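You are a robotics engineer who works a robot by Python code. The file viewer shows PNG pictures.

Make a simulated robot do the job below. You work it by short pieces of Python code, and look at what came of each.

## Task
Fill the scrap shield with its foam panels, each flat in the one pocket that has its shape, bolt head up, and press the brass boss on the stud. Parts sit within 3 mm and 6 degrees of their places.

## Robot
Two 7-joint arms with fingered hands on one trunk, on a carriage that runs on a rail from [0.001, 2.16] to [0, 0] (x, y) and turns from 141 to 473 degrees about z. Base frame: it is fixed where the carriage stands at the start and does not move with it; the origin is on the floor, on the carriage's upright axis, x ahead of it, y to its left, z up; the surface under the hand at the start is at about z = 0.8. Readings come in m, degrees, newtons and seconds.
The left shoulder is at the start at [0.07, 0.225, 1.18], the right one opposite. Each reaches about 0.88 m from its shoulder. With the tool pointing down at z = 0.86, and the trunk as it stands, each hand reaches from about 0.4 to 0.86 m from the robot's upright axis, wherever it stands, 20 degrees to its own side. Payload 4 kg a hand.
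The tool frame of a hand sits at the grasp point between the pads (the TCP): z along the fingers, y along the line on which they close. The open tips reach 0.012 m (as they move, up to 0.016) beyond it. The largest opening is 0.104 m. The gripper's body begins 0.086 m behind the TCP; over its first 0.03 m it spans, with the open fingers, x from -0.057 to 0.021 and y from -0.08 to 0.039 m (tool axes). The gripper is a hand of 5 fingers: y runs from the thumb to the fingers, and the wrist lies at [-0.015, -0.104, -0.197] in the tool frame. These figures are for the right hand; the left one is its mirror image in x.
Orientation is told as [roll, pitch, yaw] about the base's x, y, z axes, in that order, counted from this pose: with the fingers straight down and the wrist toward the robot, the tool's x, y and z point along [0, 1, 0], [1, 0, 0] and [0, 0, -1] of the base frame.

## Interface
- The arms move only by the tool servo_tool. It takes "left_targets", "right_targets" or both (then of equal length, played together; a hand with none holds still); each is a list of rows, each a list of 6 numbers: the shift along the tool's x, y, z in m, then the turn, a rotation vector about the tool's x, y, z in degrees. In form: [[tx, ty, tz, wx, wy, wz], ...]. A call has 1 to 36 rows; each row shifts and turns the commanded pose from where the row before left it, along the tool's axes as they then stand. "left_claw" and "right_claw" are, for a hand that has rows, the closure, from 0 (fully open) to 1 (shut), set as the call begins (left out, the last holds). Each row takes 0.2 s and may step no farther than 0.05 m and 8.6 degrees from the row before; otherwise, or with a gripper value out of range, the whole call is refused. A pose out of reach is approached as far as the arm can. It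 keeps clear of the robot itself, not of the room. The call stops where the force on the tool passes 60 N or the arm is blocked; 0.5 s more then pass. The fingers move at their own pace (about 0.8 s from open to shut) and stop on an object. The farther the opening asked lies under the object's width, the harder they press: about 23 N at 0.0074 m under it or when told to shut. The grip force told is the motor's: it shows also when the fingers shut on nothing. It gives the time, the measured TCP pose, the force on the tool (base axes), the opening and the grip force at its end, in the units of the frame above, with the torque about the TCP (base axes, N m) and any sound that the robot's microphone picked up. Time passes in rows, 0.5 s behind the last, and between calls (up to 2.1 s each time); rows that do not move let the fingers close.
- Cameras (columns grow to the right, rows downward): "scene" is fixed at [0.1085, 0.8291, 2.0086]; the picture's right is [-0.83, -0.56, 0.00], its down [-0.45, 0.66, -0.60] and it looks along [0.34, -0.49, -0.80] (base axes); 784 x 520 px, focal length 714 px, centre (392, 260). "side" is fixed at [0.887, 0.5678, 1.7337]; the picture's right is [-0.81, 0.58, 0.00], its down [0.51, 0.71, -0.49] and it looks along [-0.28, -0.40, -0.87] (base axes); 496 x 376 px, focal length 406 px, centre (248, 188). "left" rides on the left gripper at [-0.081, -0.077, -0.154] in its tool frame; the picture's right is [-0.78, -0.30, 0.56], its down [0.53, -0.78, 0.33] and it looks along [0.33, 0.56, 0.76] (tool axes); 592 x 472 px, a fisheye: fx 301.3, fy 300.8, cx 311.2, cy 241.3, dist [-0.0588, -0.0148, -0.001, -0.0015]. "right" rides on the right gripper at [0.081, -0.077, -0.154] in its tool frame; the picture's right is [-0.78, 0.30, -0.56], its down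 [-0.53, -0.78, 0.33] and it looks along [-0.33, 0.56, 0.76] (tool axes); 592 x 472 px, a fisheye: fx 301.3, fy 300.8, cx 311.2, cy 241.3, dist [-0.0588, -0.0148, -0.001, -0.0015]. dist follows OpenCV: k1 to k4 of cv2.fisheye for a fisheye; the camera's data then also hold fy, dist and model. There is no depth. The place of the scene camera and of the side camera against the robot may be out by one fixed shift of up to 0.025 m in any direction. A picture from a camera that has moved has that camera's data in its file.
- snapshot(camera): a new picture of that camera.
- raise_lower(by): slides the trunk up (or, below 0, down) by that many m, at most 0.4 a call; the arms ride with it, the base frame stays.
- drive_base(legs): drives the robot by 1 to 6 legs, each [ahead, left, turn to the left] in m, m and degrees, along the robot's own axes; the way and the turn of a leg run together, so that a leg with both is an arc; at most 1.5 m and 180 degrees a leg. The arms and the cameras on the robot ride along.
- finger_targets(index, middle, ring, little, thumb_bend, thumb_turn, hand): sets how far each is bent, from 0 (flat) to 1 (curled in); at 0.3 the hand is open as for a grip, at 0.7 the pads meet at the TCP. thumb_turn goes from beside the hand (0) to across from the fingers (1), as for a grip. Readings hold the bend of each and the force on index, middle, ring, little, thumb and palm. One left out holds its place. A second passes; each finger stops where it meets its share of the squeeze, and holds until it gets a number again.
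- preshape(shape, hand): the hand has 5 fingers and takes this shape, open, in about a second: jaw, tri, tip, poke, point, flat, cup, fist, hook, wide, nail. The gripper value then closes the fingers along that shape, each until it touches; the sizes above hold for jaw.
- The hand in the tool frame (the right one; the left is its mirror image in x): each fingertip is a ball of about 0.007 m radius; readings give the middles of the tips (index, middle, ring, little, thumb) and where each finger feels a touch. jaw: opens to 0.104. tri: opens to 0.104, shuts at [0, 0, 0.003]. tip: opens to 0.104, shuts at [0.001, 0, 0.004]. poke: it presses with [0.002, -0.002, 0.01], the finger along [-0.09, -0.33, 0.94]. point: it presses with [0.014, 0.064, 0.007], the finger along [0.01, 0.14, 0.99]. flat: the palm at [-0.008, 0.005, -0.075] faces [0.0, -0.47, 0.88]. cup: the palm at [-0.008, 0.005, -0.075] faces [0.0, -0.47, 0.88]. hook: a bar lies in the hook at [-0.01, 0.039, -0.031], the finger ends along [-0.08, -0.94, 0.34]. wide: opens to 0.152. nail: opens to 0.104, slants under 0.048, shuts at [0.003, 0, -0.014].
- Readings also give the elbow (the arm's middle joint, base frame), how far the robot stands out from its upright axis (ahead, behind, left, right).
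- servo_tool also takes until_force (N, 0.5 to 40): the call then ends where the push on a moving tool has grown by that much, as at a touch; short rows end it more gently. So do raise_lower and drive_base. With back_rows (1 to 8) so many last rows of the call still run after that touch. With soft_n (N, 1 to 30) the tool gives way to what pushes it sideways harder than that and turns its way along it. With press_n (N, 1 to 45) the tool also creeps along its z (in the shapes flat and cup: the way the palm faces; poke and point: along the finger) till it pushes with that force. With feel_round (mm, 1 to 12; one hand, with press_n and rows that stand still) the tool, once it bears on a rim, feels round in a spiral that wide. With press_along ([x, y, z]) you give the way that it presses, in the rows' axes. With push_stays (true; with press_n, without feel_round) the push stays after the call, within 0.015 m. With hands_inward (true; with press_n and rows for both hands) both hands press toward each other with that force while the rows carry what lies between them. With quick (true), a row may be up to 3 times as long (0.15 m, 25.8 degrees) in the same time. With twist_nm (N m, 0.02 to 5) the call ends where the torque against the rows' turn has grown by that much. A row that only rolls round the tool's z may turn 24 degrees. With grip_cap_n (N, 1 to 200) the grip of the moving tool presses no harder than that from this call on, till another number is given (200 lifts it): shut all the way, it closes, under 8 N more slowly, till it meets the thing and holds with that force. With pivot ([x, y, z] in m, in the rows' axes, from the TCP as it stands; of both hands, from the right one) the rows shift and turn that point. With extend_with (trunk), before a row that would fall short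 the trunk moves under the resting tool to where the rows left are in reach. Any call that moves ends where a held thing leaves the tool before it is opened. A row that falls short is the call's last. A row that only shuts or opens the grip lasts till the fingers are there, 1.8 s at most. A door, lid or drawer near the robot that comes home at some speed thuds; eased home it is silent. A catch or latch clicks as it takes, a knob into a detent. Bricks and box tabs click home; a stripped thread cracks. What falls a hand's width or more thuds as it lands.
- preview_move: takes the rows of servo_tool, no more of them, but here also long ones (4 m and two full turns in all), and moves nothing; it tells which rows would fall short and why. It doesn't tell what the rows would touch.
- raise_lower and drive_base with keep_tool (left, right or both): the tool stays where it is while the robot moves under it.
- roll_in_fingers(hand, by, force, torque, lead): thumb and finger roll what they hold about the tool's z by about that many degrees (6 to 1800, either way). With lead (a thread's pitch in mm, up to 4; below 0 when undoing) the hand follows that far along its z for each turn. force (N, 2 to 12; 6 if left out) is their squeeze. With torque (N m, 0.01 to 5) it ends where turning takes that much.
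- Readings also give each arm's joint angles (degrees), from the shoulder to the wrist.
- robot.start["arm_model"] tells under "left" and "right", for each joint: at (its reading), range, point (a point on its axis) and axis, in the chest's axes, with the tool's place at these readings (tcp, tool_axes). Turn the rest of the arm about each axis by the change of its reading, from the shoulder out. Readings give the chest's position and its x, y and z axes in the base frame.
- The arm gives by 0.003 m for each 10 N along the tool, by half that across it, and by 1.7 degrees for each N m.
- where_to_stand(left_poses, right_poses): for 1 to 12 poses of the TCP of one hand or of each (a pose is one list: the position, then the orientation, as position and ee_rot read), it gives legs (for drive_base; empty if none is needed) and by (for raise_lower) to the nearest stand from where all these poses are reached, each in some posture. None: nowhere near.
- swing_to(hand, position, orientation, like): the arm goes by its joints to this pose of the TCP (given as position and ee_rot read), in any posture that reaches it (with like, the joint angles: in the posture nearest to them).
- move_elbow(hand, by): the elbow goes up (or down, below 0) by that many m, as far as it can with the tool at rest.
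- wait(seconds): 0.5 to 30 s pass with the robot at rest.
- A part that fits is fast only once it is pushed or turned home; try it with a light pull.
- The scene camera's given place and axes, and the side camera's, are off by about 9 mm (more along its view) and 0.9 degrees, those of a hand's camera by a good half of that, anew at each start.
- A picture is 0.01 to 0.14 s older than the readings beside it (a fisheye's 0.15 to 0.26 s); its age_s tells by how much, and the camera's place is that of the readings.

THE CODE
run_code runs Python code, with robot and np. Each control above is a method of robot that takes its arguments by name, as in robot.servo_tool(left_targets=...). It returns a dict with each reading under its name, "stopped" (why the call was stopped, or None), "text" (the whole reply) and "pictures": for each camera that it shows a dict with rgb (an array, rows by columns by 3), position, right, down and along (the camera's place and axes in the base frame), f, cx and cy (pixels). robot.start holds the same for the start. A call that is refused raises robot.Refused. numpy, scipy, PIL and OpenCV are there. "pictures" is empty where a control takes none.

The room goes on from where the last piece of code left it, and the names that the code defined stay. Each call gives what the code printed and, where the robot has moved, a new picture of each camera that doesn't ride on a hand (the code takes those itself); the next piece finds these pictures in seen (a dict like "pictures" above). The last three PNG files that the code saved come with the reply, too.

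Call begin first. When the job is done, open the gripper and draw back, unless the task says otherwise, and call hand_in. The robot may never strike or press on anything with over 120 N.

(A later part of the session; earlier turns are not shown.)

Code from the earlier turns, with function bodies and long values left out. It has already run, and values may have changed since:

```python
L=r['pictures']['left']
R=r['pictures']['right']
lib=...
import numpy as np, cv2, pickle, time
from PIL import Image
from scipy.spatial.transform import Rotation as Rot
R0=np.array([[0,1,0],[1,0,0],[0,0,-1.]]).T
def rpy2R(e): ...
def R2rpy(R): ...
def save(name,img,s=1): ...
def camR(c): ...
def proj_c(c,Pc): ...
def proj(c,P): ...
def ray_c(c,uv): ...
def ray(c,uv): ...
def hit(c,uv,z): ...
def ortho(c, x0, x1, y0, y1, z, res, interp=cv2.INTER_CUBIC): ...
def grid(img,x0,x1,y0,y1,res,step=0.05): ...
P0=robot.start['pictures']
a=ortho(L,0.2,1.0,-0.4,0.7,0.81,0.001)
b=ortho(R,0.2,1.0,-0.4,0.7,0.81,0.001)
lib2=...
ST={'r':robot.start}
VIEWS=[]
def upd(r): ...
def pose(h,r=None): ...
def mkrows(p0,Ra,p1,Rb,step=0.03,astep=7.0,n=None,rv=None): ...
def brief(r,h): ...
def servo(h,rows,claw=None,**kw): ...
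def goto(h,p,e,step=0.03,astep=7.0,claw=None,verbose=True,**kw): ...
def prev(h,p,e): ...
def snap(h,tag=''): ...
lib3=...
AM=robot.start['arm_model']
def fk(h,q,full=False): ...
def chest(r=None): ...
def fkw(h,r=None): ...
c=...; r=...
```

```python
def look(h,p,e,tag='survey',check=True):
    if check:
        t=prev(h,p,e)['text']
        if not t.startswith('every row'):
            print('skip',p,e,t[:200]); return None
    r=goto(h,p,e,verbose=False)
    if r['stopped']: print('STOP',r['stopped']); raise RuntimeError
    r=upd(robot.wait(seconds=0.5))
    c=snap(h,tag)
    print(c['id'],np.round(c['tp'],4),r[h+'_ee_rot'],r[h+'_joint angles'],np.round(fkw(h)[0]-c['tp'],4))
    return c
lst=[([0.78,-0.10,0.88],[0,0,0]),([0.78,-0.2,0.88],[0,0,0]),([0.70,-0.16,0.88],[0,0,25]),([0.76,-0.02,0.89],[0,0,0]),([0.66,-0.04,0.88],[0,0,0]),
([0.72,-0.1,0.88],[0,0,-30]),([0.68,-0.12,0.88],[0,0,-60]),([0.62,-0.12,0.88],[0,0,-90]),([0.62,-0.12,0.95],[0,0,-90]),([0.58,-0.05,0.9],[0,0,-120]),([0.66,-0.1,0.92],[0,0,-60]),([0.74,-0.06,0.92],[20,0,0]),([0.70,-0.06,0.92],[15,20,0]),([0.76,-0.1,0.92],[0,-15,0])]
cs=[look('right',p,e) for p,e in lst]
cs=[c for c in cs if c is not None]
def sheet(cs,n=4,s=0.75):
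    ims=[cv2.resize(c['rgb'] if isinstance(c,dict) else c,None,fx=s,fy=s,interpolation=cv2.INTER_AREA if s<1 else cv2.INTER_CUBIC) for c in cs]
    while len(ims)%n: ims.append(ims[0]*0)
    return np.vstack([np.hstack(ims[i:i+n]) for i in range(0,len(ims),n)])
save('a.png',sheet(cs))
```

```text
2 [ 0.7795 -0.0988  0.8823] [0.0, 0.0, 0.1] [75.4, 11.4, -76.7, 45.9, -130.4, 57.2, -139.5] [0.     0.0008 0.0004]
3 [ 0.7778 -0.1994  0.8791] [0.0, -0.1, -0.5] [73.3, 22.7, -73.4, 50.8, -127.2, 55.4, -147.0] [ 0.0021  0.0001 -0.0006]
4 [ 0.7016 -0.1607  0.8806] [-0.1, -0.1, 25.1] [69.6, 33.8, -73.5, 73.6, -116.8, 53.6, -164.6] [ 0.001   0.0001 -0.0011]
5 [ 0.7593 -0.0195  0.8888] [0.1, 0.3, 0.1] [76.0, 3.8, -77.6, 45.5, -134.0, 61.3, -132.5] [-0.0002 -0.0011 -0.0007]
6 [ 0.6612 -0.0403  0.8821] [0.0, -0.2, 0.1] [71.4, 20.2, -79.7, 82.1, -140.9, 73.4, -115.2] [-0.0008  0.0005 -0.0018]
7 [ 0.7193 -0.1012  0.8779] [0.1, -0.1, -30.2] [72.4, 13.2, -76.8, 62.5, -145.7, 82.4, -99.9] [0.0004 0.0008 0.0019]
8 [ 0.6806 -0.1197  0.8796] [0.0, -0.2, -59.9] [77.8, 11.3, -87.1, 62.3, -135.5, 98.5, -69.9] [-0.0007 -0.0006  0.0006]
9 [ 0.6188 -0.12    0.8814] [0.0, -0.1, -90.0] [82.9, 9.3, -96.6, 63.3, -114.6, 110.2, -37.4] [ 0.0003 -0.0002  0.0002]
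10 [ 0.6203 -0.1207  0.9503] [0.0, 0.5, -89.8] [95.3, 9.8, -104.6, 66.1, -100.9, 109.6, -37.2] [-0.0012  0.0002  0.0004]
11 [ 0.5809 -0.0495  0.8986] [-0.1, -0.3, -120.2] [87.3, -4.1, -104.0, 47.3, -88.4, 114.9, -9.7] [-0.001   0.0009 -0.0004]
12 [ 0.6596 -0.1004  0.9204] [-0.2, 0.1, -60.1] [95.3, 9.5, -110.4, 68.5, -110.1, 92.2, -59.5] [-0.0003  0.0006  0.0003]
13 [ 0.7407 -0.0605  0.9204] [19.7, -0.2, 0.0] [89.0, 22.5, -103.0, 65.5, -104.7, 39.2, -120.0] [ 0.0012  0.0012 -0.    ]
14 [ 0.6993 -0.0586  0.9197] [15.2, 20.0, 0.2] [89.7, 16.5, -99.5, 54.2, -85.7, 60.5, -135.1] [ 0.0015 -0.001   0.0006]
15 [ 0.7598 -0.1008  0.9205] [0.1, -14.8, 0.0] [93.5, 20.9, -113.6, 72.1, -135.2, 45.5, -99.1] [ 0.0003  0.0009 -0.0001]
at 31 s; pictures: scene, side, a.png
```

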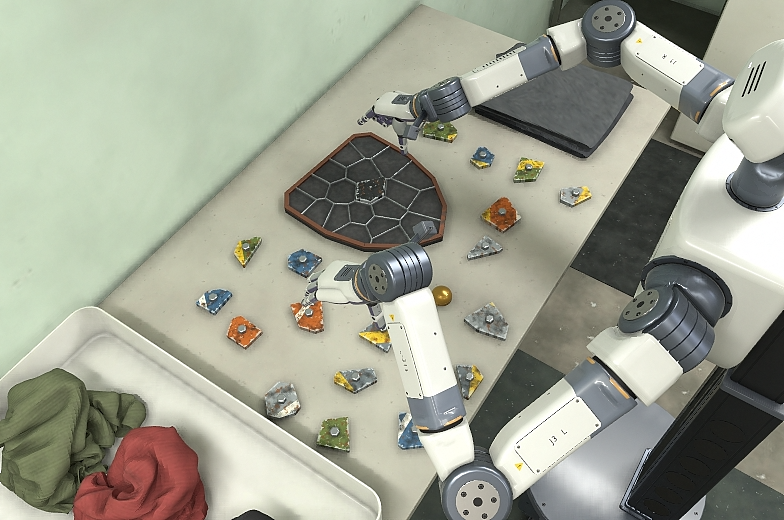

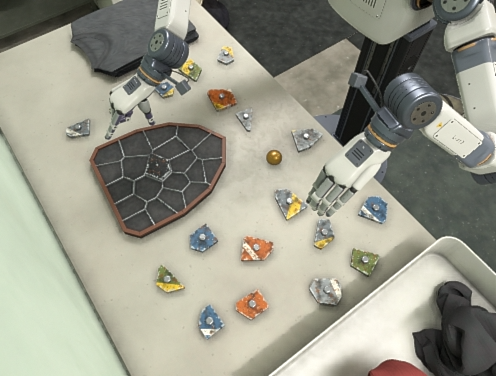

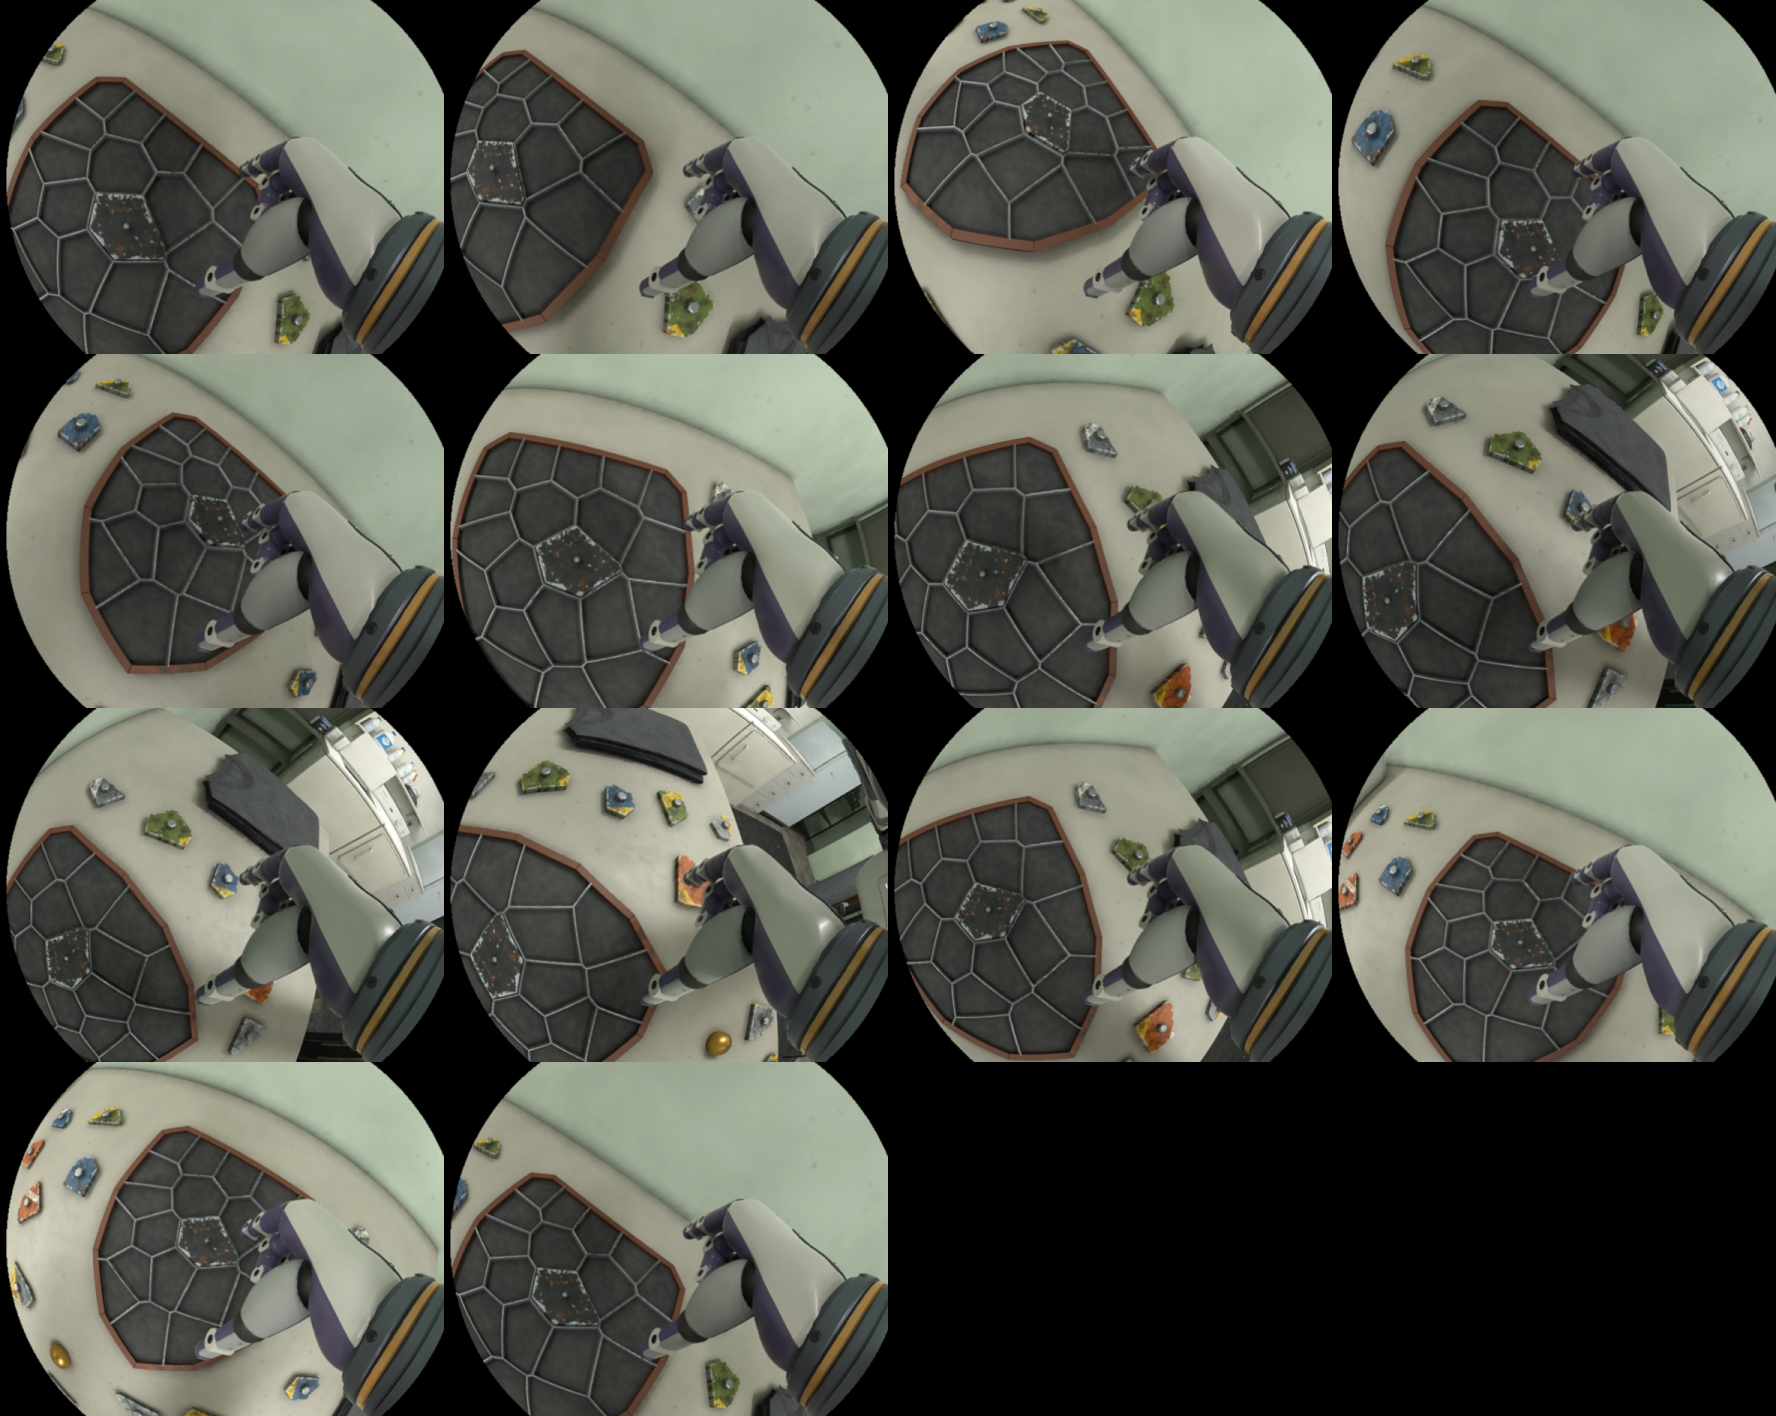

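```python
lib4=r'''
CMD={}
def resync(h):
    p,Rm=pose(h); CMD[h]=(p.copy(),Rm.copy())
def apply_rows(p,Rm,rows):
    p=p.copy();Rm=Rm.copy()
    for w in rows:
        p=p+Rm@np.array(w[:3]); Rm=Rm@Rot.from_rotvec(np.radians(w[3:])).as_matrix()
    return p,Rm
def goto(h,p,e,step=0.03,astep=7.0,claw=None,verbose=True,rv=None,**kw):
    p0,Ra=CMD[h]; Rb=rpy2R(e) if np.ndim(e)==1 else e
    rows=mkrows(p0,Ra,np.array(p,float),Rb,step,astep,rv=rv)
    r=servo(h,rows,claw,**kw)
    CMD[h]=apply_rows(p0,Ra,rows)
    pm,Rm=pose(h)
    if r['stopped'] or 'short' in r['text']:
        resync(h)
        if 'short' in r['text']: print([l for l in r['text'].split('\n') if 'short' in l])
    if verbose: brief(r,h)
    return r
def prev(h,p,e):
    p0,Ra=CMD[h]; Rb=rpy2R(e) if np.ndim(e)==1 else e
    rows=mkrows(p0,Ra,np.array(p,float),Rb,0.05,8.5)
    return robot.preview_move(**{h+'_targets':rows[:36]})
def snap(h,tag=''):
    c=robot.snapshot(camera=h)['pictures'][h]; c=dict(c)
    c['hand']=h; c['tag']=tag
    if h in('left','right'):
        c['tp'],c['tR']=pose(h); c['q']=list(ST['r'][h+'_joint angles']); c['tips']=np.array(ST['r'][h+'_fingertips']); c['shape']=ST['r'][h+'_shape']
        c['cmd']=CMD.get(h); c['fk']=fkw(h); c['base']=ST['r']['robot x, y, heading']
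    c['id']=len(VIEWS); VIEWS.append(c); return c
'''
open('lib4.py','w').write(lib4); exec(lib4)
resync('right');resync('left')
lst=[([0.78,-0.30,0.89],[0,0,0]),([0.78,-0.33,0.89],[0,-10,-10]),([0.70,-0.33,0.88],[0,0,0]),([0.60,-0.33,0.88],[0,0,0]),([0.50,-0.33,0.88],[0,0,0]),([0.40,-0.33,0.88],[0,0,0]),([0.40,-0.30,0.88],[0,0,-35]),([0.52,-0.30,0.88],[0,0,-35]),([0.66,-0.30,0.88],[0,0,-35]),([0.76,-0.28,0.88],[0,0,-45]),
([0.52,-0.20,0.88],[0,0,0]),([0.50,-0.10,0.88],[0,0,0]),([0.45,-0.10,0.88],[0,0,-30]),([0.50,0.02,0.89],[0,0,0]),([0.42,0.04,0.89],[0,0,0]),([0.42,0.04,0.89],[0,0,25])]
cs=[look('right',p,e) for p,e in lst]
cs=[c for c in cs if c is not None]
save('a.png',sheet(cs))
```

```text
16 [ 0.7816 -0.2989  0.89  ] [-0.1, -0.6, 0.1] [89.0, 30.8, -109.2, 48.8, -93.2, 39.3, -154.6] [-0.0001  0.0005  0.0011]
17 [ 0.781  -0.329   0.8909] [0.2, -10.4, -10.0] [91.9, 35.7, -117.7, 60.0, -118.2, 32.9, -119.1] [ 0.0001  0.0001 -0.0003]
18 [ 0.7011 -0.3292  0.8804] [0.2, -0.2, -0.2] [95.7, 45.8, -118.6, 74.8, -105.3, 36.2, -137.1] [-0.0008  0.0001 -0.    ]
19 [ 0.602  -0.3291  0.8801] [0.2, -0.1, -0.2] [102.0, 60.0, -123.1, 100.4, -122.4, 41.2, -120.4] [-0.      0.0003 -0.0008]
20 [ 0.5009 -0.3289  0.8778] [0.2, -0.1, -0.2] [102.2, 74.9, -122.9, 120.8, -134.0, 48.6, -114.5] [ 0.0008 -0.0002  0.0007]
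21 [ 0.3995 -0.329   0.8795] [0.2, -0.2, -0.2] [99.2, 91.5, -122.5, 138.3, -142.4, 54.0, -115.0] [ 0.0006 -0.0002 -0.0005]
22 [ 0.4001 -0.2997  0.878 ] [0.2, -0.5, -34.9] [93.0, 70.2, -119.5, 141.1, -145.9, 87.2, -64.8] [-0.0001 -0.001   0.0001]
23 [ 0.5204 -0.2987  0.8792] [0.2, -0.4, -34.8] [94.6, 58.4, -115.1, 118.8, -136.5, 78.1, -72.9] [ 0.0003 -0.0004 -0.0004]
24 [ 0.6603 -0.2998  0.881 ] [0.3, -0.3, -34.9] [91.7, 43.2, -110.3, 87.1, -127.6, 67.8, -87.2] [ 0.0001  0.001  -0.0017]
25 [ 0.7596 -0.2802  0.8798] [0.1, -0.3, -44.9] [87.4, 22.8, -107.3, 50.8, -118.7, 66.5, -94.8] [-0.0007  0.0016  0.0007]
26 [ 0.5198 -0.1982  0.8791] [-0.1, -0.2, 0.0] [95.0, 53.1, -115.7, 121.1, -139.0, 61.5, -94.1] [ 0.0011 -0.0007  0.0001]
27 [ 0.5005 -0.0997  0.8799] [-0.1, -0.3, -0.1] [92.6, 36.9, -112.3, 121.5, -138.6, 72.7, -81.7] [ 0.001   0.0003 -0.0007]
28 [ 0.4509 -0.0999  0.8783] [0.2, -0.2, -30.0] [87.4, 28.3, -107.4, 124.8, -131.6, 99.9, -50.5] [0.0005 0.001  0.0003]
29 [0.5007 0.0201 0.8883] [0.0, -0.6, 0.2] [90.3, 16.5, -106.5, 110.8, -133.6, 80.8, -76.8] [0.0006 0.0005 0.0008]
30 [0.4197 0.041  0.8888] [0.0, -0.6, 0.1] [88.9, 10.9, -106.5, 120.6, -134.3, 91.4, -65.2] [ 0.002   0.0001 -0.0002]
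31 [0.4199 0.0406 0.8885] [-0.3, -0.5, 24.8] [92.2, 18.4, -110.0, 123.9, -138.7, 71.8, -85.8] [ 0.0023  0.0002 -0.    ]
at 62 s; pictures: scene, side, a.png
```

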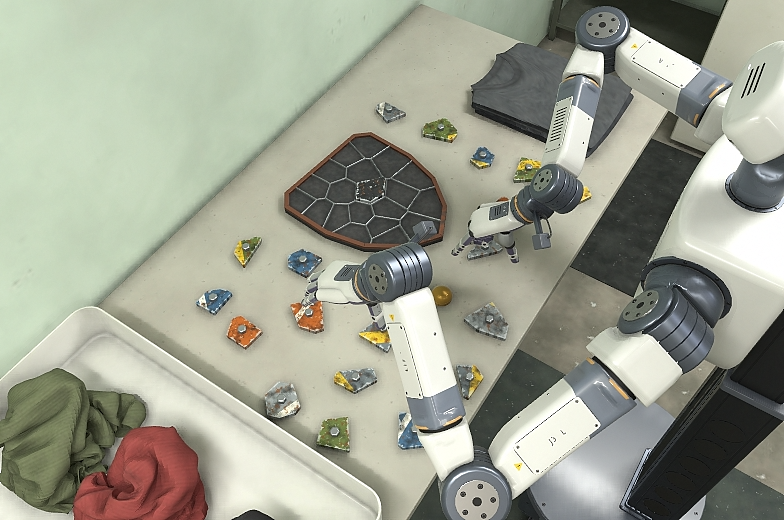

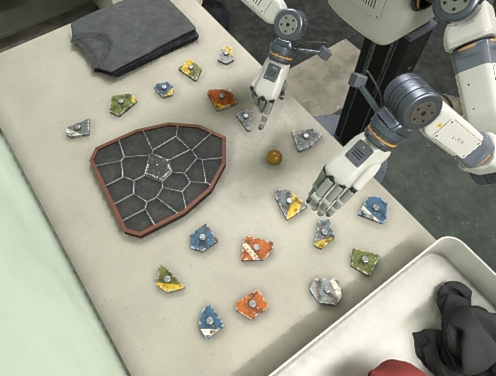

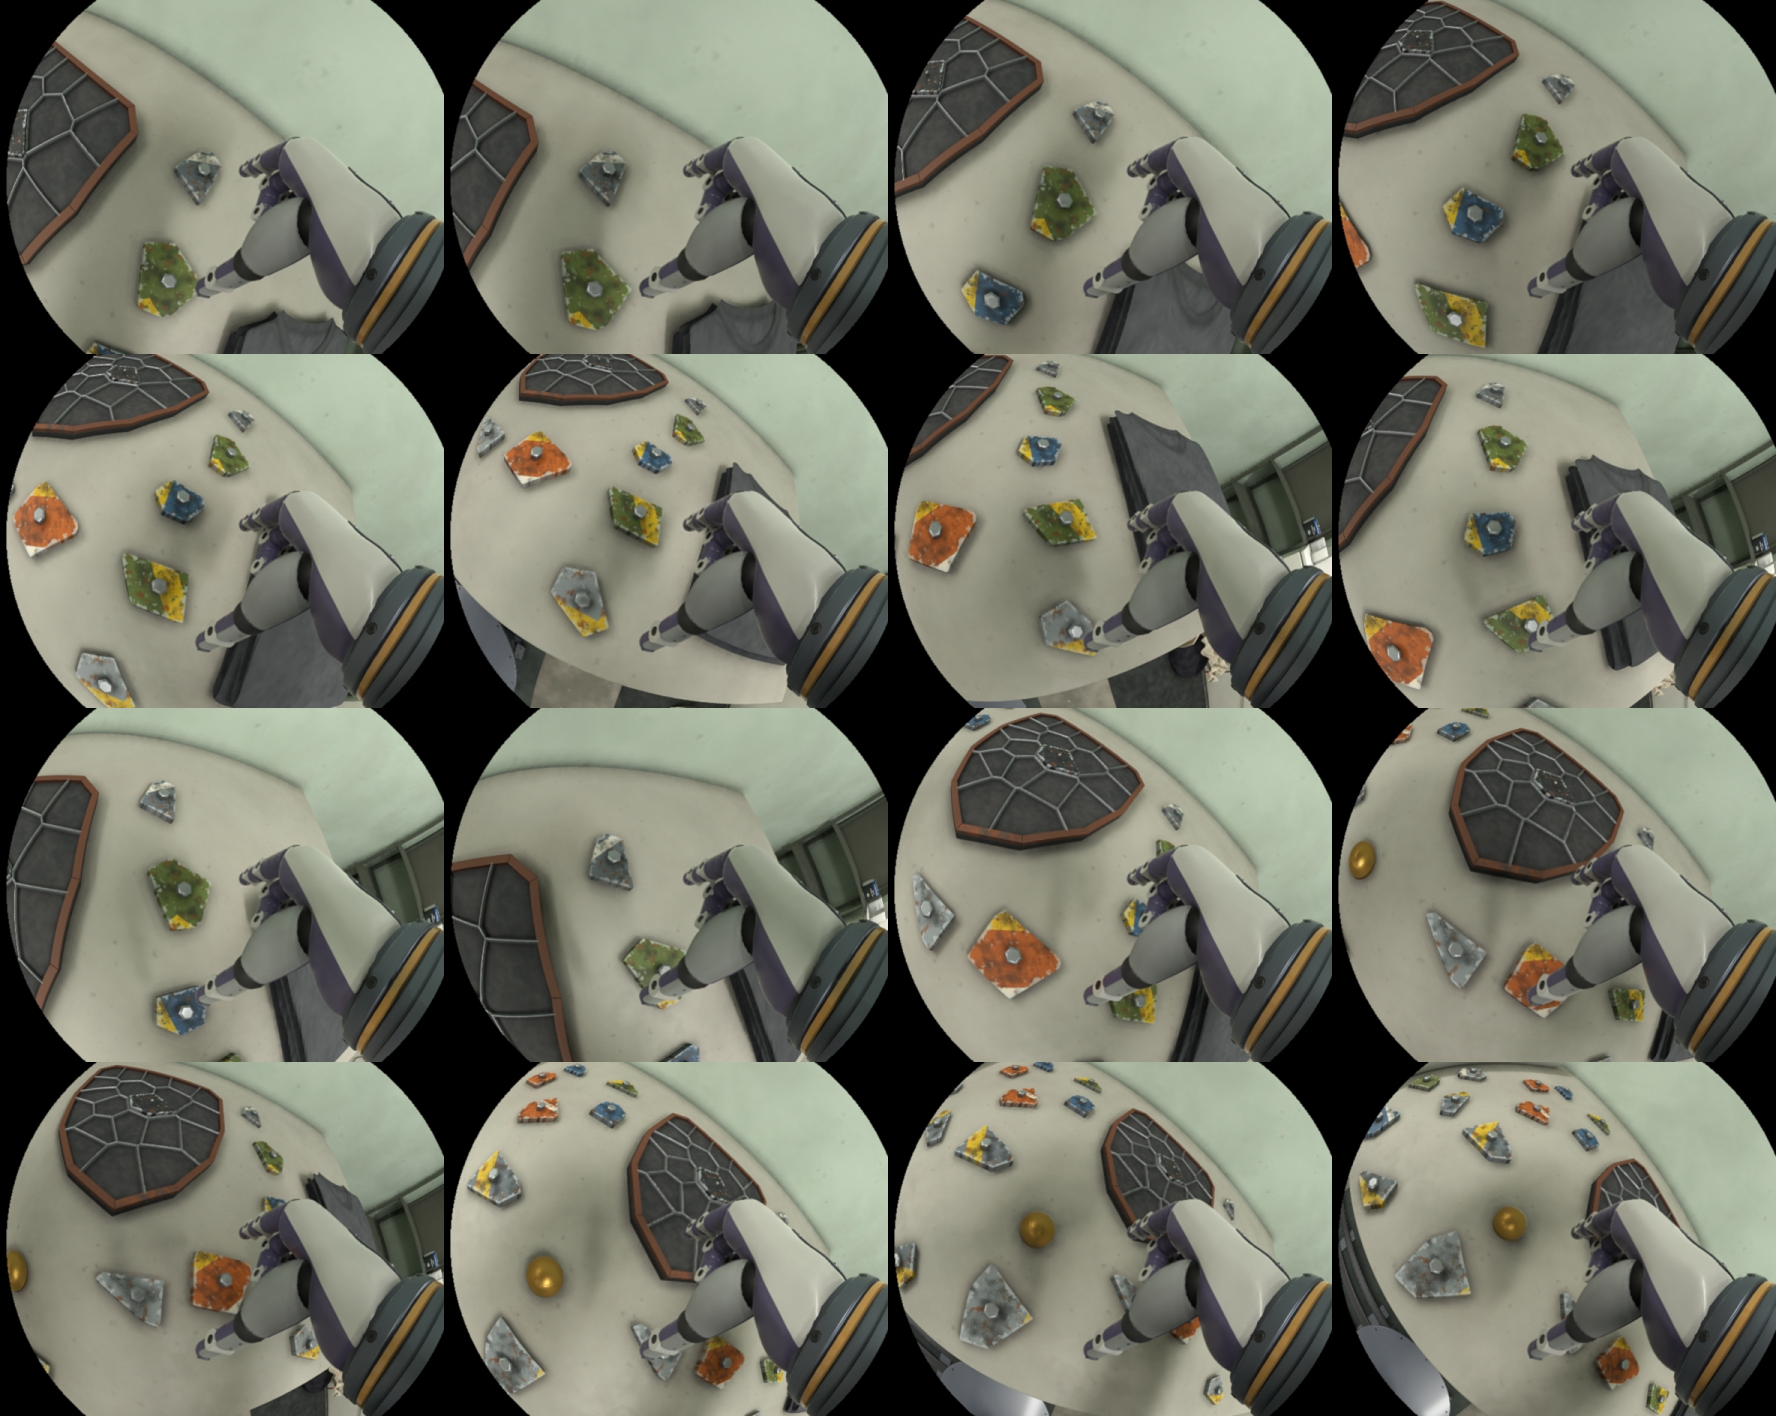

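```python
goto('right',[0.48,-0.33,0.98],[0,0,0])
r=upd(robot.preshape(shape='tip',hand='left'))
snap('left','start')
lst=[([0.42,0.43,0.89],[0,0,0]),([0.40,0.30,0.88],[0,0,0]),([0.42,0.18,0.88],[0,0,0]),([0.54,0.31,0.88],[0,0,0]),([0.53,0.42,0.88],[0,0,0]),([0.50,0.46,0.90],[0,0,30]),([0.60,0.46,0.90],[0,0,30]),([0.66,0.45,0.89],[0,0,0]),([0.76,0.44,0.88],[0,0,0]),([0.77,0.42,0.88],[0,0,30]),([0.80,0.31,0.88],[0,0,0]),([0.76,0.28,0.88],[0,0,40]),([0.69,0.35,0.88],[0,0,0]),([0.78,0.25,0.88],[0,0,0]),
([0.77,0.10,0.88],[0,0,0]),([0.72,0.03,0.88],[0,0,0]),([0.68,0.08,0.88],[0,0,-25]),([0.70,0.08,0.88],[0,0,30]),([0.66,0.10,0.88],[0,0,60]),([0.62,0.12,0.89],[0,0,85]),([0.66,0.08,0.94],[0,0,45]),([0.72,0.03,0.92],[-20,0,0]),([0.68,0.03,0.92],[-15,20,0]),([0.74,0.06,0.92],[0,-15,0])]
cs=[look('left',p,e) for p,e in lst]
cs=[c for c in cs if c is not None]
save('a.png',sheet(cs,5,0.6))
```

```text
right t=65.2 pos [ 0.4803 -0.3289  0.9778] rot [0.0, -0.5, -0.1] F [0.4, -0.1, 0.3] open 0.1042 grip 0.1 stopped None
33 [0.4201 0.4297 0.8903] [0.1, 0.0, 0.0] [-19.4, 50.5, 26.6, 124.4, 51.4, -75.1, 12.1] [-0.0006  0.0007  0.0003]
34 [0.3998 0.3003 0.8809] [0.1, 0.0, 0.0] [-10.4, 45.2, 4.2, 139.9, 32.3, -85.1, 30.7] [-0.0007 -0.0001  0.0004]
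35 [0.42   0.1798 0.8805] [0.1, 0.0, 0.0] [10.1, 30.5, -24.4, 139.0, 13.2, -100.8, 38.9] [-0.0006  0.0007  0.0007]
36 [0.5408 0.3082 0.8807] [0.1, 0.0, 0.0] [17.8, 38.8, -10.3, 114.0, 31.7, -84.7, 22.6] [-0.0016  0.001  -0.0005]
37 [0.5305 0.4202 0.8794] [0.1, 0.0, 0.0] [10.0, 48.2, 2.6, 106.7, 44.7, -76.4, 11.0] [-0.0008  0.      0.0012]
38 [0.5004 0.4599 0.8999] [0.0, -0.2, 29.9] [7.1, 46.6, 7.6, 113.7, 27.8, -89.5, 37.3] [-0.001   0.0015  0.0011]
39 [0.6001 0.4596 0.9006] [0.0, -0.2, 29.8] [28.3, 41.2, -6.4, 93.5, 22.9, -85.8, 33.3] [-0.0006  0.0011  0.    ]
40 [0.6607 0.4493 0.8896] [-0.1, 0.3, -0.2] [39.3, 40.2, -11.3, 73.9, 42.2, -73.0, -2.2] [-0.0008  0.0021  0.0011]
41 [0.76   0.44   0.8808] [-0.1, 0.3, -0.2] [61.6, 27.8, -18.0, 36.8, 37.5, -61.2, -13.9] [-0.0005  0.0008  0.0005]
42 [0.771  0.4193 0.8805] [-0.3, 0.0, 30.0] [60.8, 23.1, -22.2, 41.5, 14.1, -65.6, 28.9] [-0.0012  0.0019  0.0004]
43 [0.8005 0.3091 0.8802] [0.1, 0.2, 0.3] [64.9, 15.7, -22.6, 34.2, 27.6, -59.3, -0.7] [-0.0012  0.0011  0.0005]
44 [0.7609 0.2804 0.8807] [-0.2, 0.1, 40.0] [57.7, 12.4, -27.7, 52.4, 1.3, -80.6, 52.6] [-0.0011  0.0002  0.0004]
45 [0.6907 0.3495 0.8807] [-0.1, 0.1, 0.0] [43.0, 32.3, -19.9, 75.8, 34.0, -73.3, 9.0] [-0.0003  0.0015  0.0012]
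46 [0.7803 0.2509 0.8794] [-0.1, 0.1, 0.0] [58.9, 15.5, -27.0, 49.2, 25.5, -65.4, 10.1] [-0.0008  0.0016  0.0012]
47 [0.7705 0.1004 0.8806] [-0.1, 0.1, -0.1] [59.4, 2.5, -32.2, 49.8, 14.9, -68.5, 24.1] [-0.0004  0.0006  0.001 ]
48 [0.7193 0.0324 0.8815] [-0.2, 0.1, 0.0] [54.0, 0.0, -37.2, 62.9, 10.6, -76.8, 33.6] [ 0.0004 -0.001  -0.0001]
49 [0.68   0.0813 0.8811] [0.0, 0.1, -25.1] [47.9, 12.5, -34.0, 77.4, 31.4, -75.6, 6.3] [-0.0001  0.0001 -0.0004]
50 [0.6998 0.0803 0.8807] [-0.2, -0.1, 30.0] [52.1, 0.7, -38.0, 67.3, -2.2, -92.1, 60.1] [0.0016 0.0005 0.    ]
51 [0.6602 0.1001 0.8813] [0.0, -0.1, 59.7] [52.4, -1.8, -39.3, 66.4, -8.5, -110.4, 84.7] [ 0.0016 -0.0002 -0.0006]
52 [0.6199 0.1216 0.8905] [0.1, 0.0, 85.0] [91.2, 8.8, -110.8, 66.6, 77.0, -101.2, 142.4] [-0.0009 -0.0017 -0.0007]
53 [0.6597 0.0797 0.9423] [-0.3, 0.3, 45.0] [98.7, 11.2, -112.3, 74.9, 68.6, -84.6, 112.1] [-0.0002 -0.0001 -0.002 ]
54 [0.722  0.0288 0.9201] [-19.9, 0.2, 0.1] [89.4, 20.9, -105.2, 69.5, 70.4, -39.3, 68.9] [-0.0018  0.0011 -0.0007]
55 [0.68   0.0289 0.9211] [-15.2, 20.3, -0.1] [90.2, 15.7, -100.7, 59.4, 92.1, -59.8, 51.8] [ 0.001   0.0012 -0.0007]
56 [0.7409 0.0603 0.9202] [0.1, -15.1, 0.2] [95.3, 16.6, -116.9, 74.7, 43.7, -48.7, 88.3] [0.0004 0.0009 0.0003]
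at 141 s; pictures: scene, side, a.png
```

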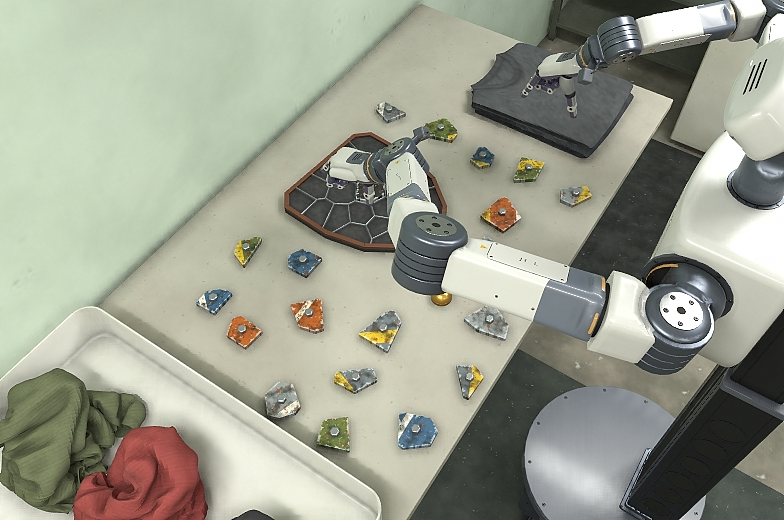

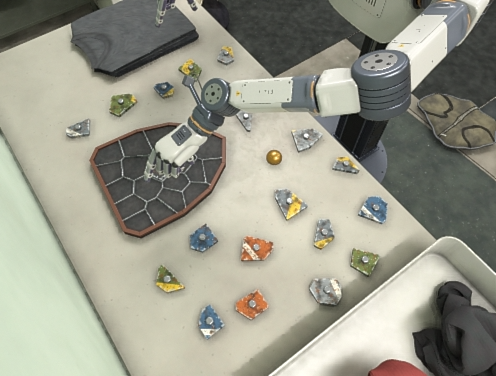

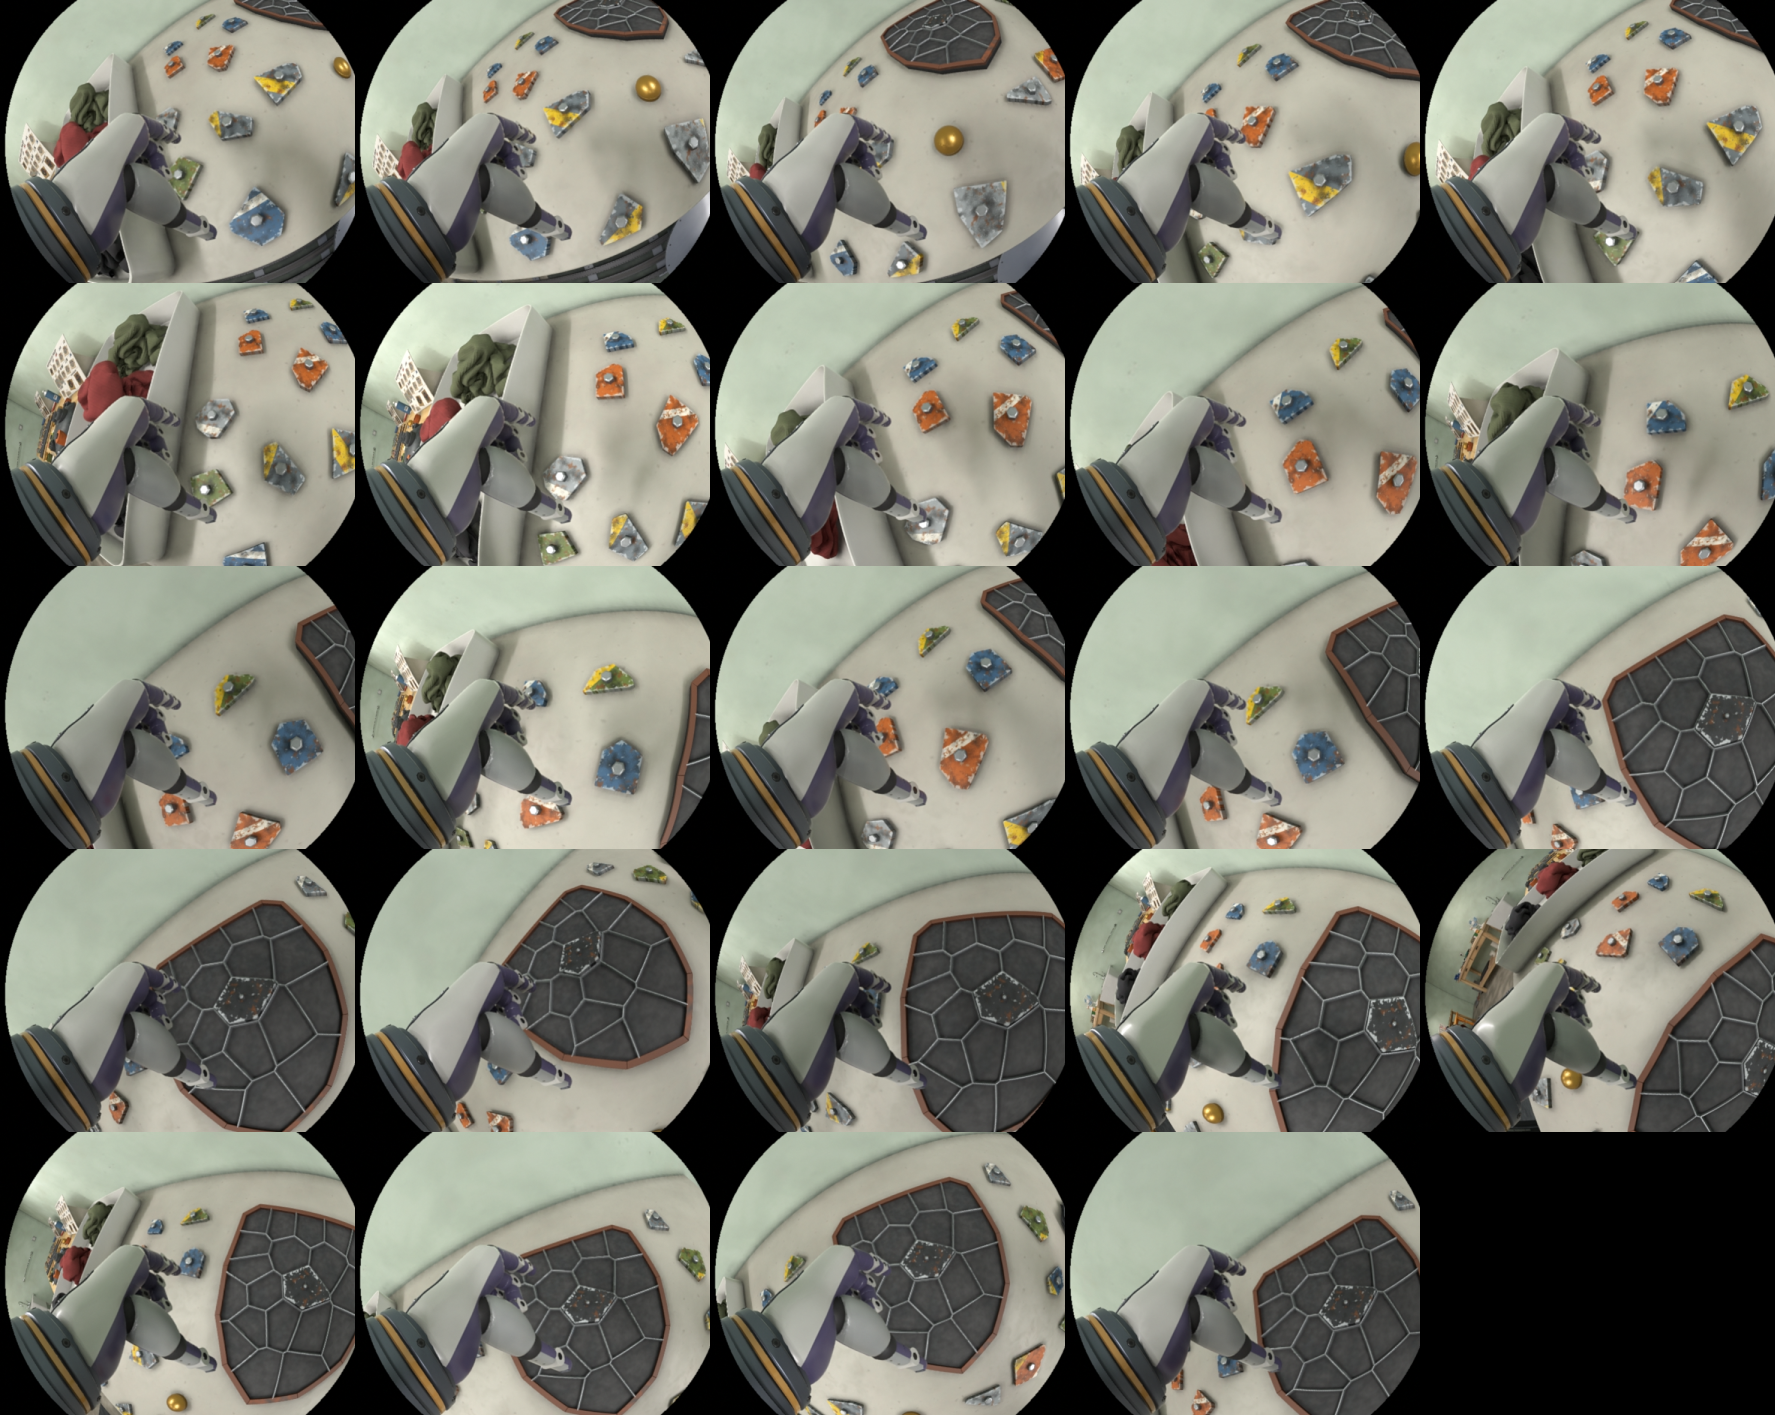

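```python
pickle.dump(VIEWS,open('views.pkl','wb'))
b=(0.52,0.92,-0.22,0.14)
save('a.png',grid(ortho(VIEWS[1],*b,0.815,0.0003),*b,0.0003,0.02))
save('b.png',VIEWS[7]['rgb'][120:400,40:330],5)
```

```text
at 141 s; pictures: a.png, b.png
```

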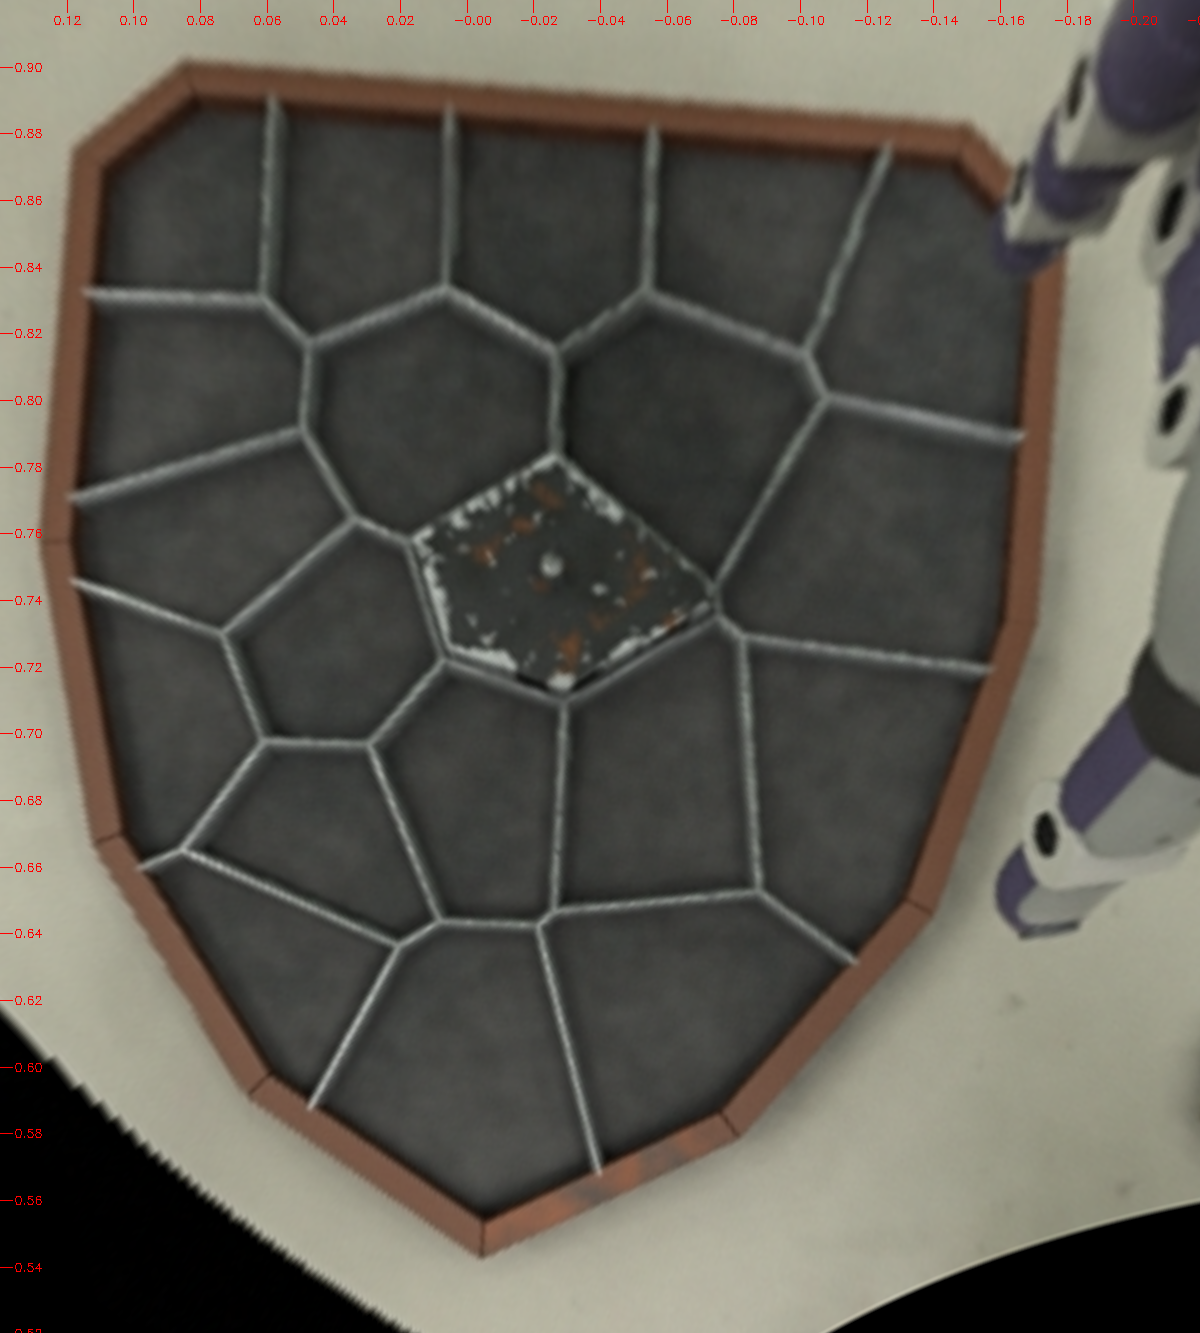

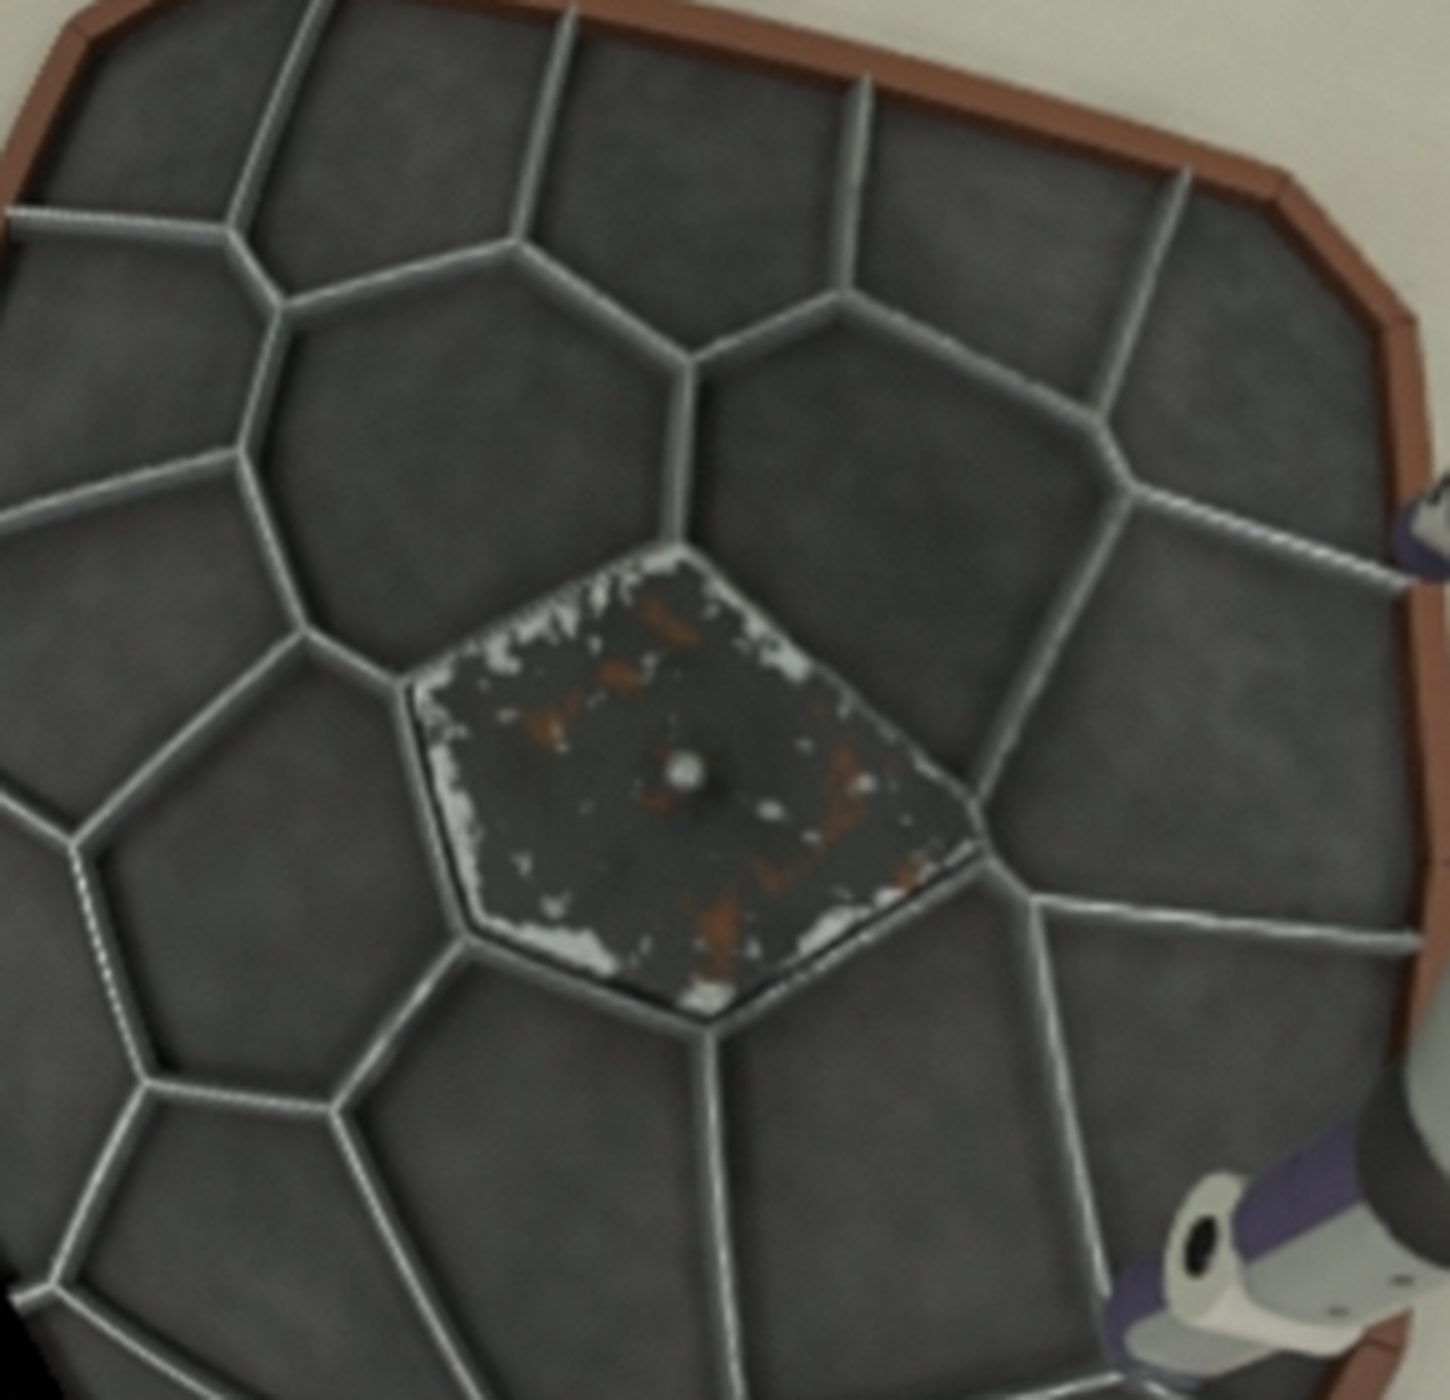

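```python
from scipy.optimize import least_squares
from scipy.ndimage import map_coordinates, gaussian_filter1d
npx=[(272,97),(449,109),(654,126),(888,146),(84,293),(263,299),(308,345),(446,290),(556,350),(648,293),(805,354),(825,399),(1023,437),(302,430),(70,498),(354,519),(408,542),(556,455),(713,590),(718,618),(742,636),(993,669),(72,581),(224,635),(264,742),(369,744),(444,659),(564,700),(184,851),(139,868),(400,945),(439,922),(540,925),(554,913),(759,890),(856,963),(311,1107),(599,1172)]
px2w=lambda L:np.array([[0.92-r*0.0003,0.14-c*0.0003] for c,r in L])
NODES=px2w(npx)
EDGES=[(0,5),(1,7),(2,9),(3,10),(4,5),(5,6),(6,7),(7,8),(8,9),(9,10),(10,11),(11,12),(6,13),(13,14),(13,15),(15,16),(8,17),(11,18),(19,20),(20,21),(22,23),(15,23),(23,24),(24,25),(25,26),(24,28),(28,29),(28,30),(30,31),(25,31),(31,32),(27,33),(33,34),(20,34),(34,35),(30,36),(32,37)]
CEN_EDGES=[(16,17),(17,18),(19,27),(27,26),(26,16)]
RIN=px2w([(192,95),(957,157),(1035,232),(1003,620),(907,902),(722,1113),(483,1220),(269,1076),(124,835),(72,541),(103,168)])
ROUT=px2w([(183,63),(968,125),(1068,220),(1035,626),(932,914),(740,1136),(482,1256),(248,1095),(95,844),(41,542),(74,151)])
# hand masks
MASK={}
def mkmask(h):
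    m=np.zeros((472,592),np.uint8)
    if h=='right':
        poly=np.array([(630,430),(700,385),(790,355),(850,365),(1090,560),(1184,570),(1184,944),(950,944),(900,830),(825,790),(815,695),(690,760),(625,785),(545,805),(510,775),(540,720),(615,670),(650,620),(660,560),(680,490),(640,480)])/2
    else:
        poly=np.array([(628,450),(560,395),(480,370),(410,368),(160,585),(0,600),(0,944),(320,944),(345,850),(415,790),(430,705),(540,760),(610,790),(700,815),(740,775),(700,715),(620,670),(590,610),(590,540),(570,490),(615,480)])/2
    cv2.fillPoly(m,[poly.astype(np.int32)],1)
    m=cv2.dilate(m,np.ones((7,7),np.uint8))
    mx=np.max([c['rgb'].max(2) for c in VIEWS if c['hand']==h],0)
    out=cv2.dilate((mx<25).astype(np.uint8),np.ones((7,7),np.uint8))
    ok=(m==0)&(out==0); ok[:2]=0;ok[-2:]=0;ok[:,:2]=0;ok[:,-2:]=0
    return ok
for h in('left','right'): MASK[h]=mkmask(h)
save('a.png',np.hstack([VIEWS[5]['rgb']*(0.5+0.5*MASK['right'][...,None]),VIEWS[48]['rgb']*(0.5+0.5*MASK['left'][...,None])]),1.5)
# nominal hand-eye
HE0={}
for h in('left','right'):
    cs=[c for c in VIEWS if c['hand']==h]
    T=np.array([c['tR'].T@(c['position']-c['tp']) for c in cs]); Rs=Rot.from_matrix([c['tR'].T@camR(c) for c in cs])
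    HE0[h]=(T.mean(0),Rs.mean().as_matrix()); print(h,T.mean(0),T.std(0),np.degrees((Rs*Rs.mean().inv()).as_rotvec().std(0)))
for h in('left','right'):
    cs=[c for c in VIEWS if c['hand']==h and c.get('cmd') is not None]
    for nm,f in(('meas',lambda c:(c['tp'],c['tR'])),('fk',lambda c:c['fk'])):
        d=np.array([np.r_[(f(c)[0]-c['cmd'][0])*1000,np.degrees(Rot.from_matrix(f(c)[1]@c['cmd'][1].T).as_rotvec())] for c in cs])
        print(h,nm,d.mean(0).round(2),d.std(0).round(2))
```

```text
left [-0.08095685 -0.07674245 -0.15498292] [0.00100032 0.00075215 0.00079863] [0.06623932 0.10378886 0.05728029]
right [ 0.08088958 -0.07654273 -0.15460642] [0.00086239 0.00073556 0.00077546] [0.07630241 0.07811533 0.09297721]
left meas [ 0.32 -0.    0.55 -0.03  0.04 -0.02] [0.54 0.89 0.64 0.14 0.14 0.12]
left fk [-0.12  0.65  0.74 -0.06  0.03 -0.  ] [0.73 0.69 0.52 0.12 0.12 0.13]
right meas [ 0.5   0.71 -0.65  0.02 -0.37 -0.01] [0.7  0.52 0.98 0.12 0.18 0.15]
right fk [ 0.98  0.92 -0.7   0.01 -0.33  0.  ] [0.84 0.5  0.86 0.13 0.16 0.14]
at 141 s; pictures: a.png
```

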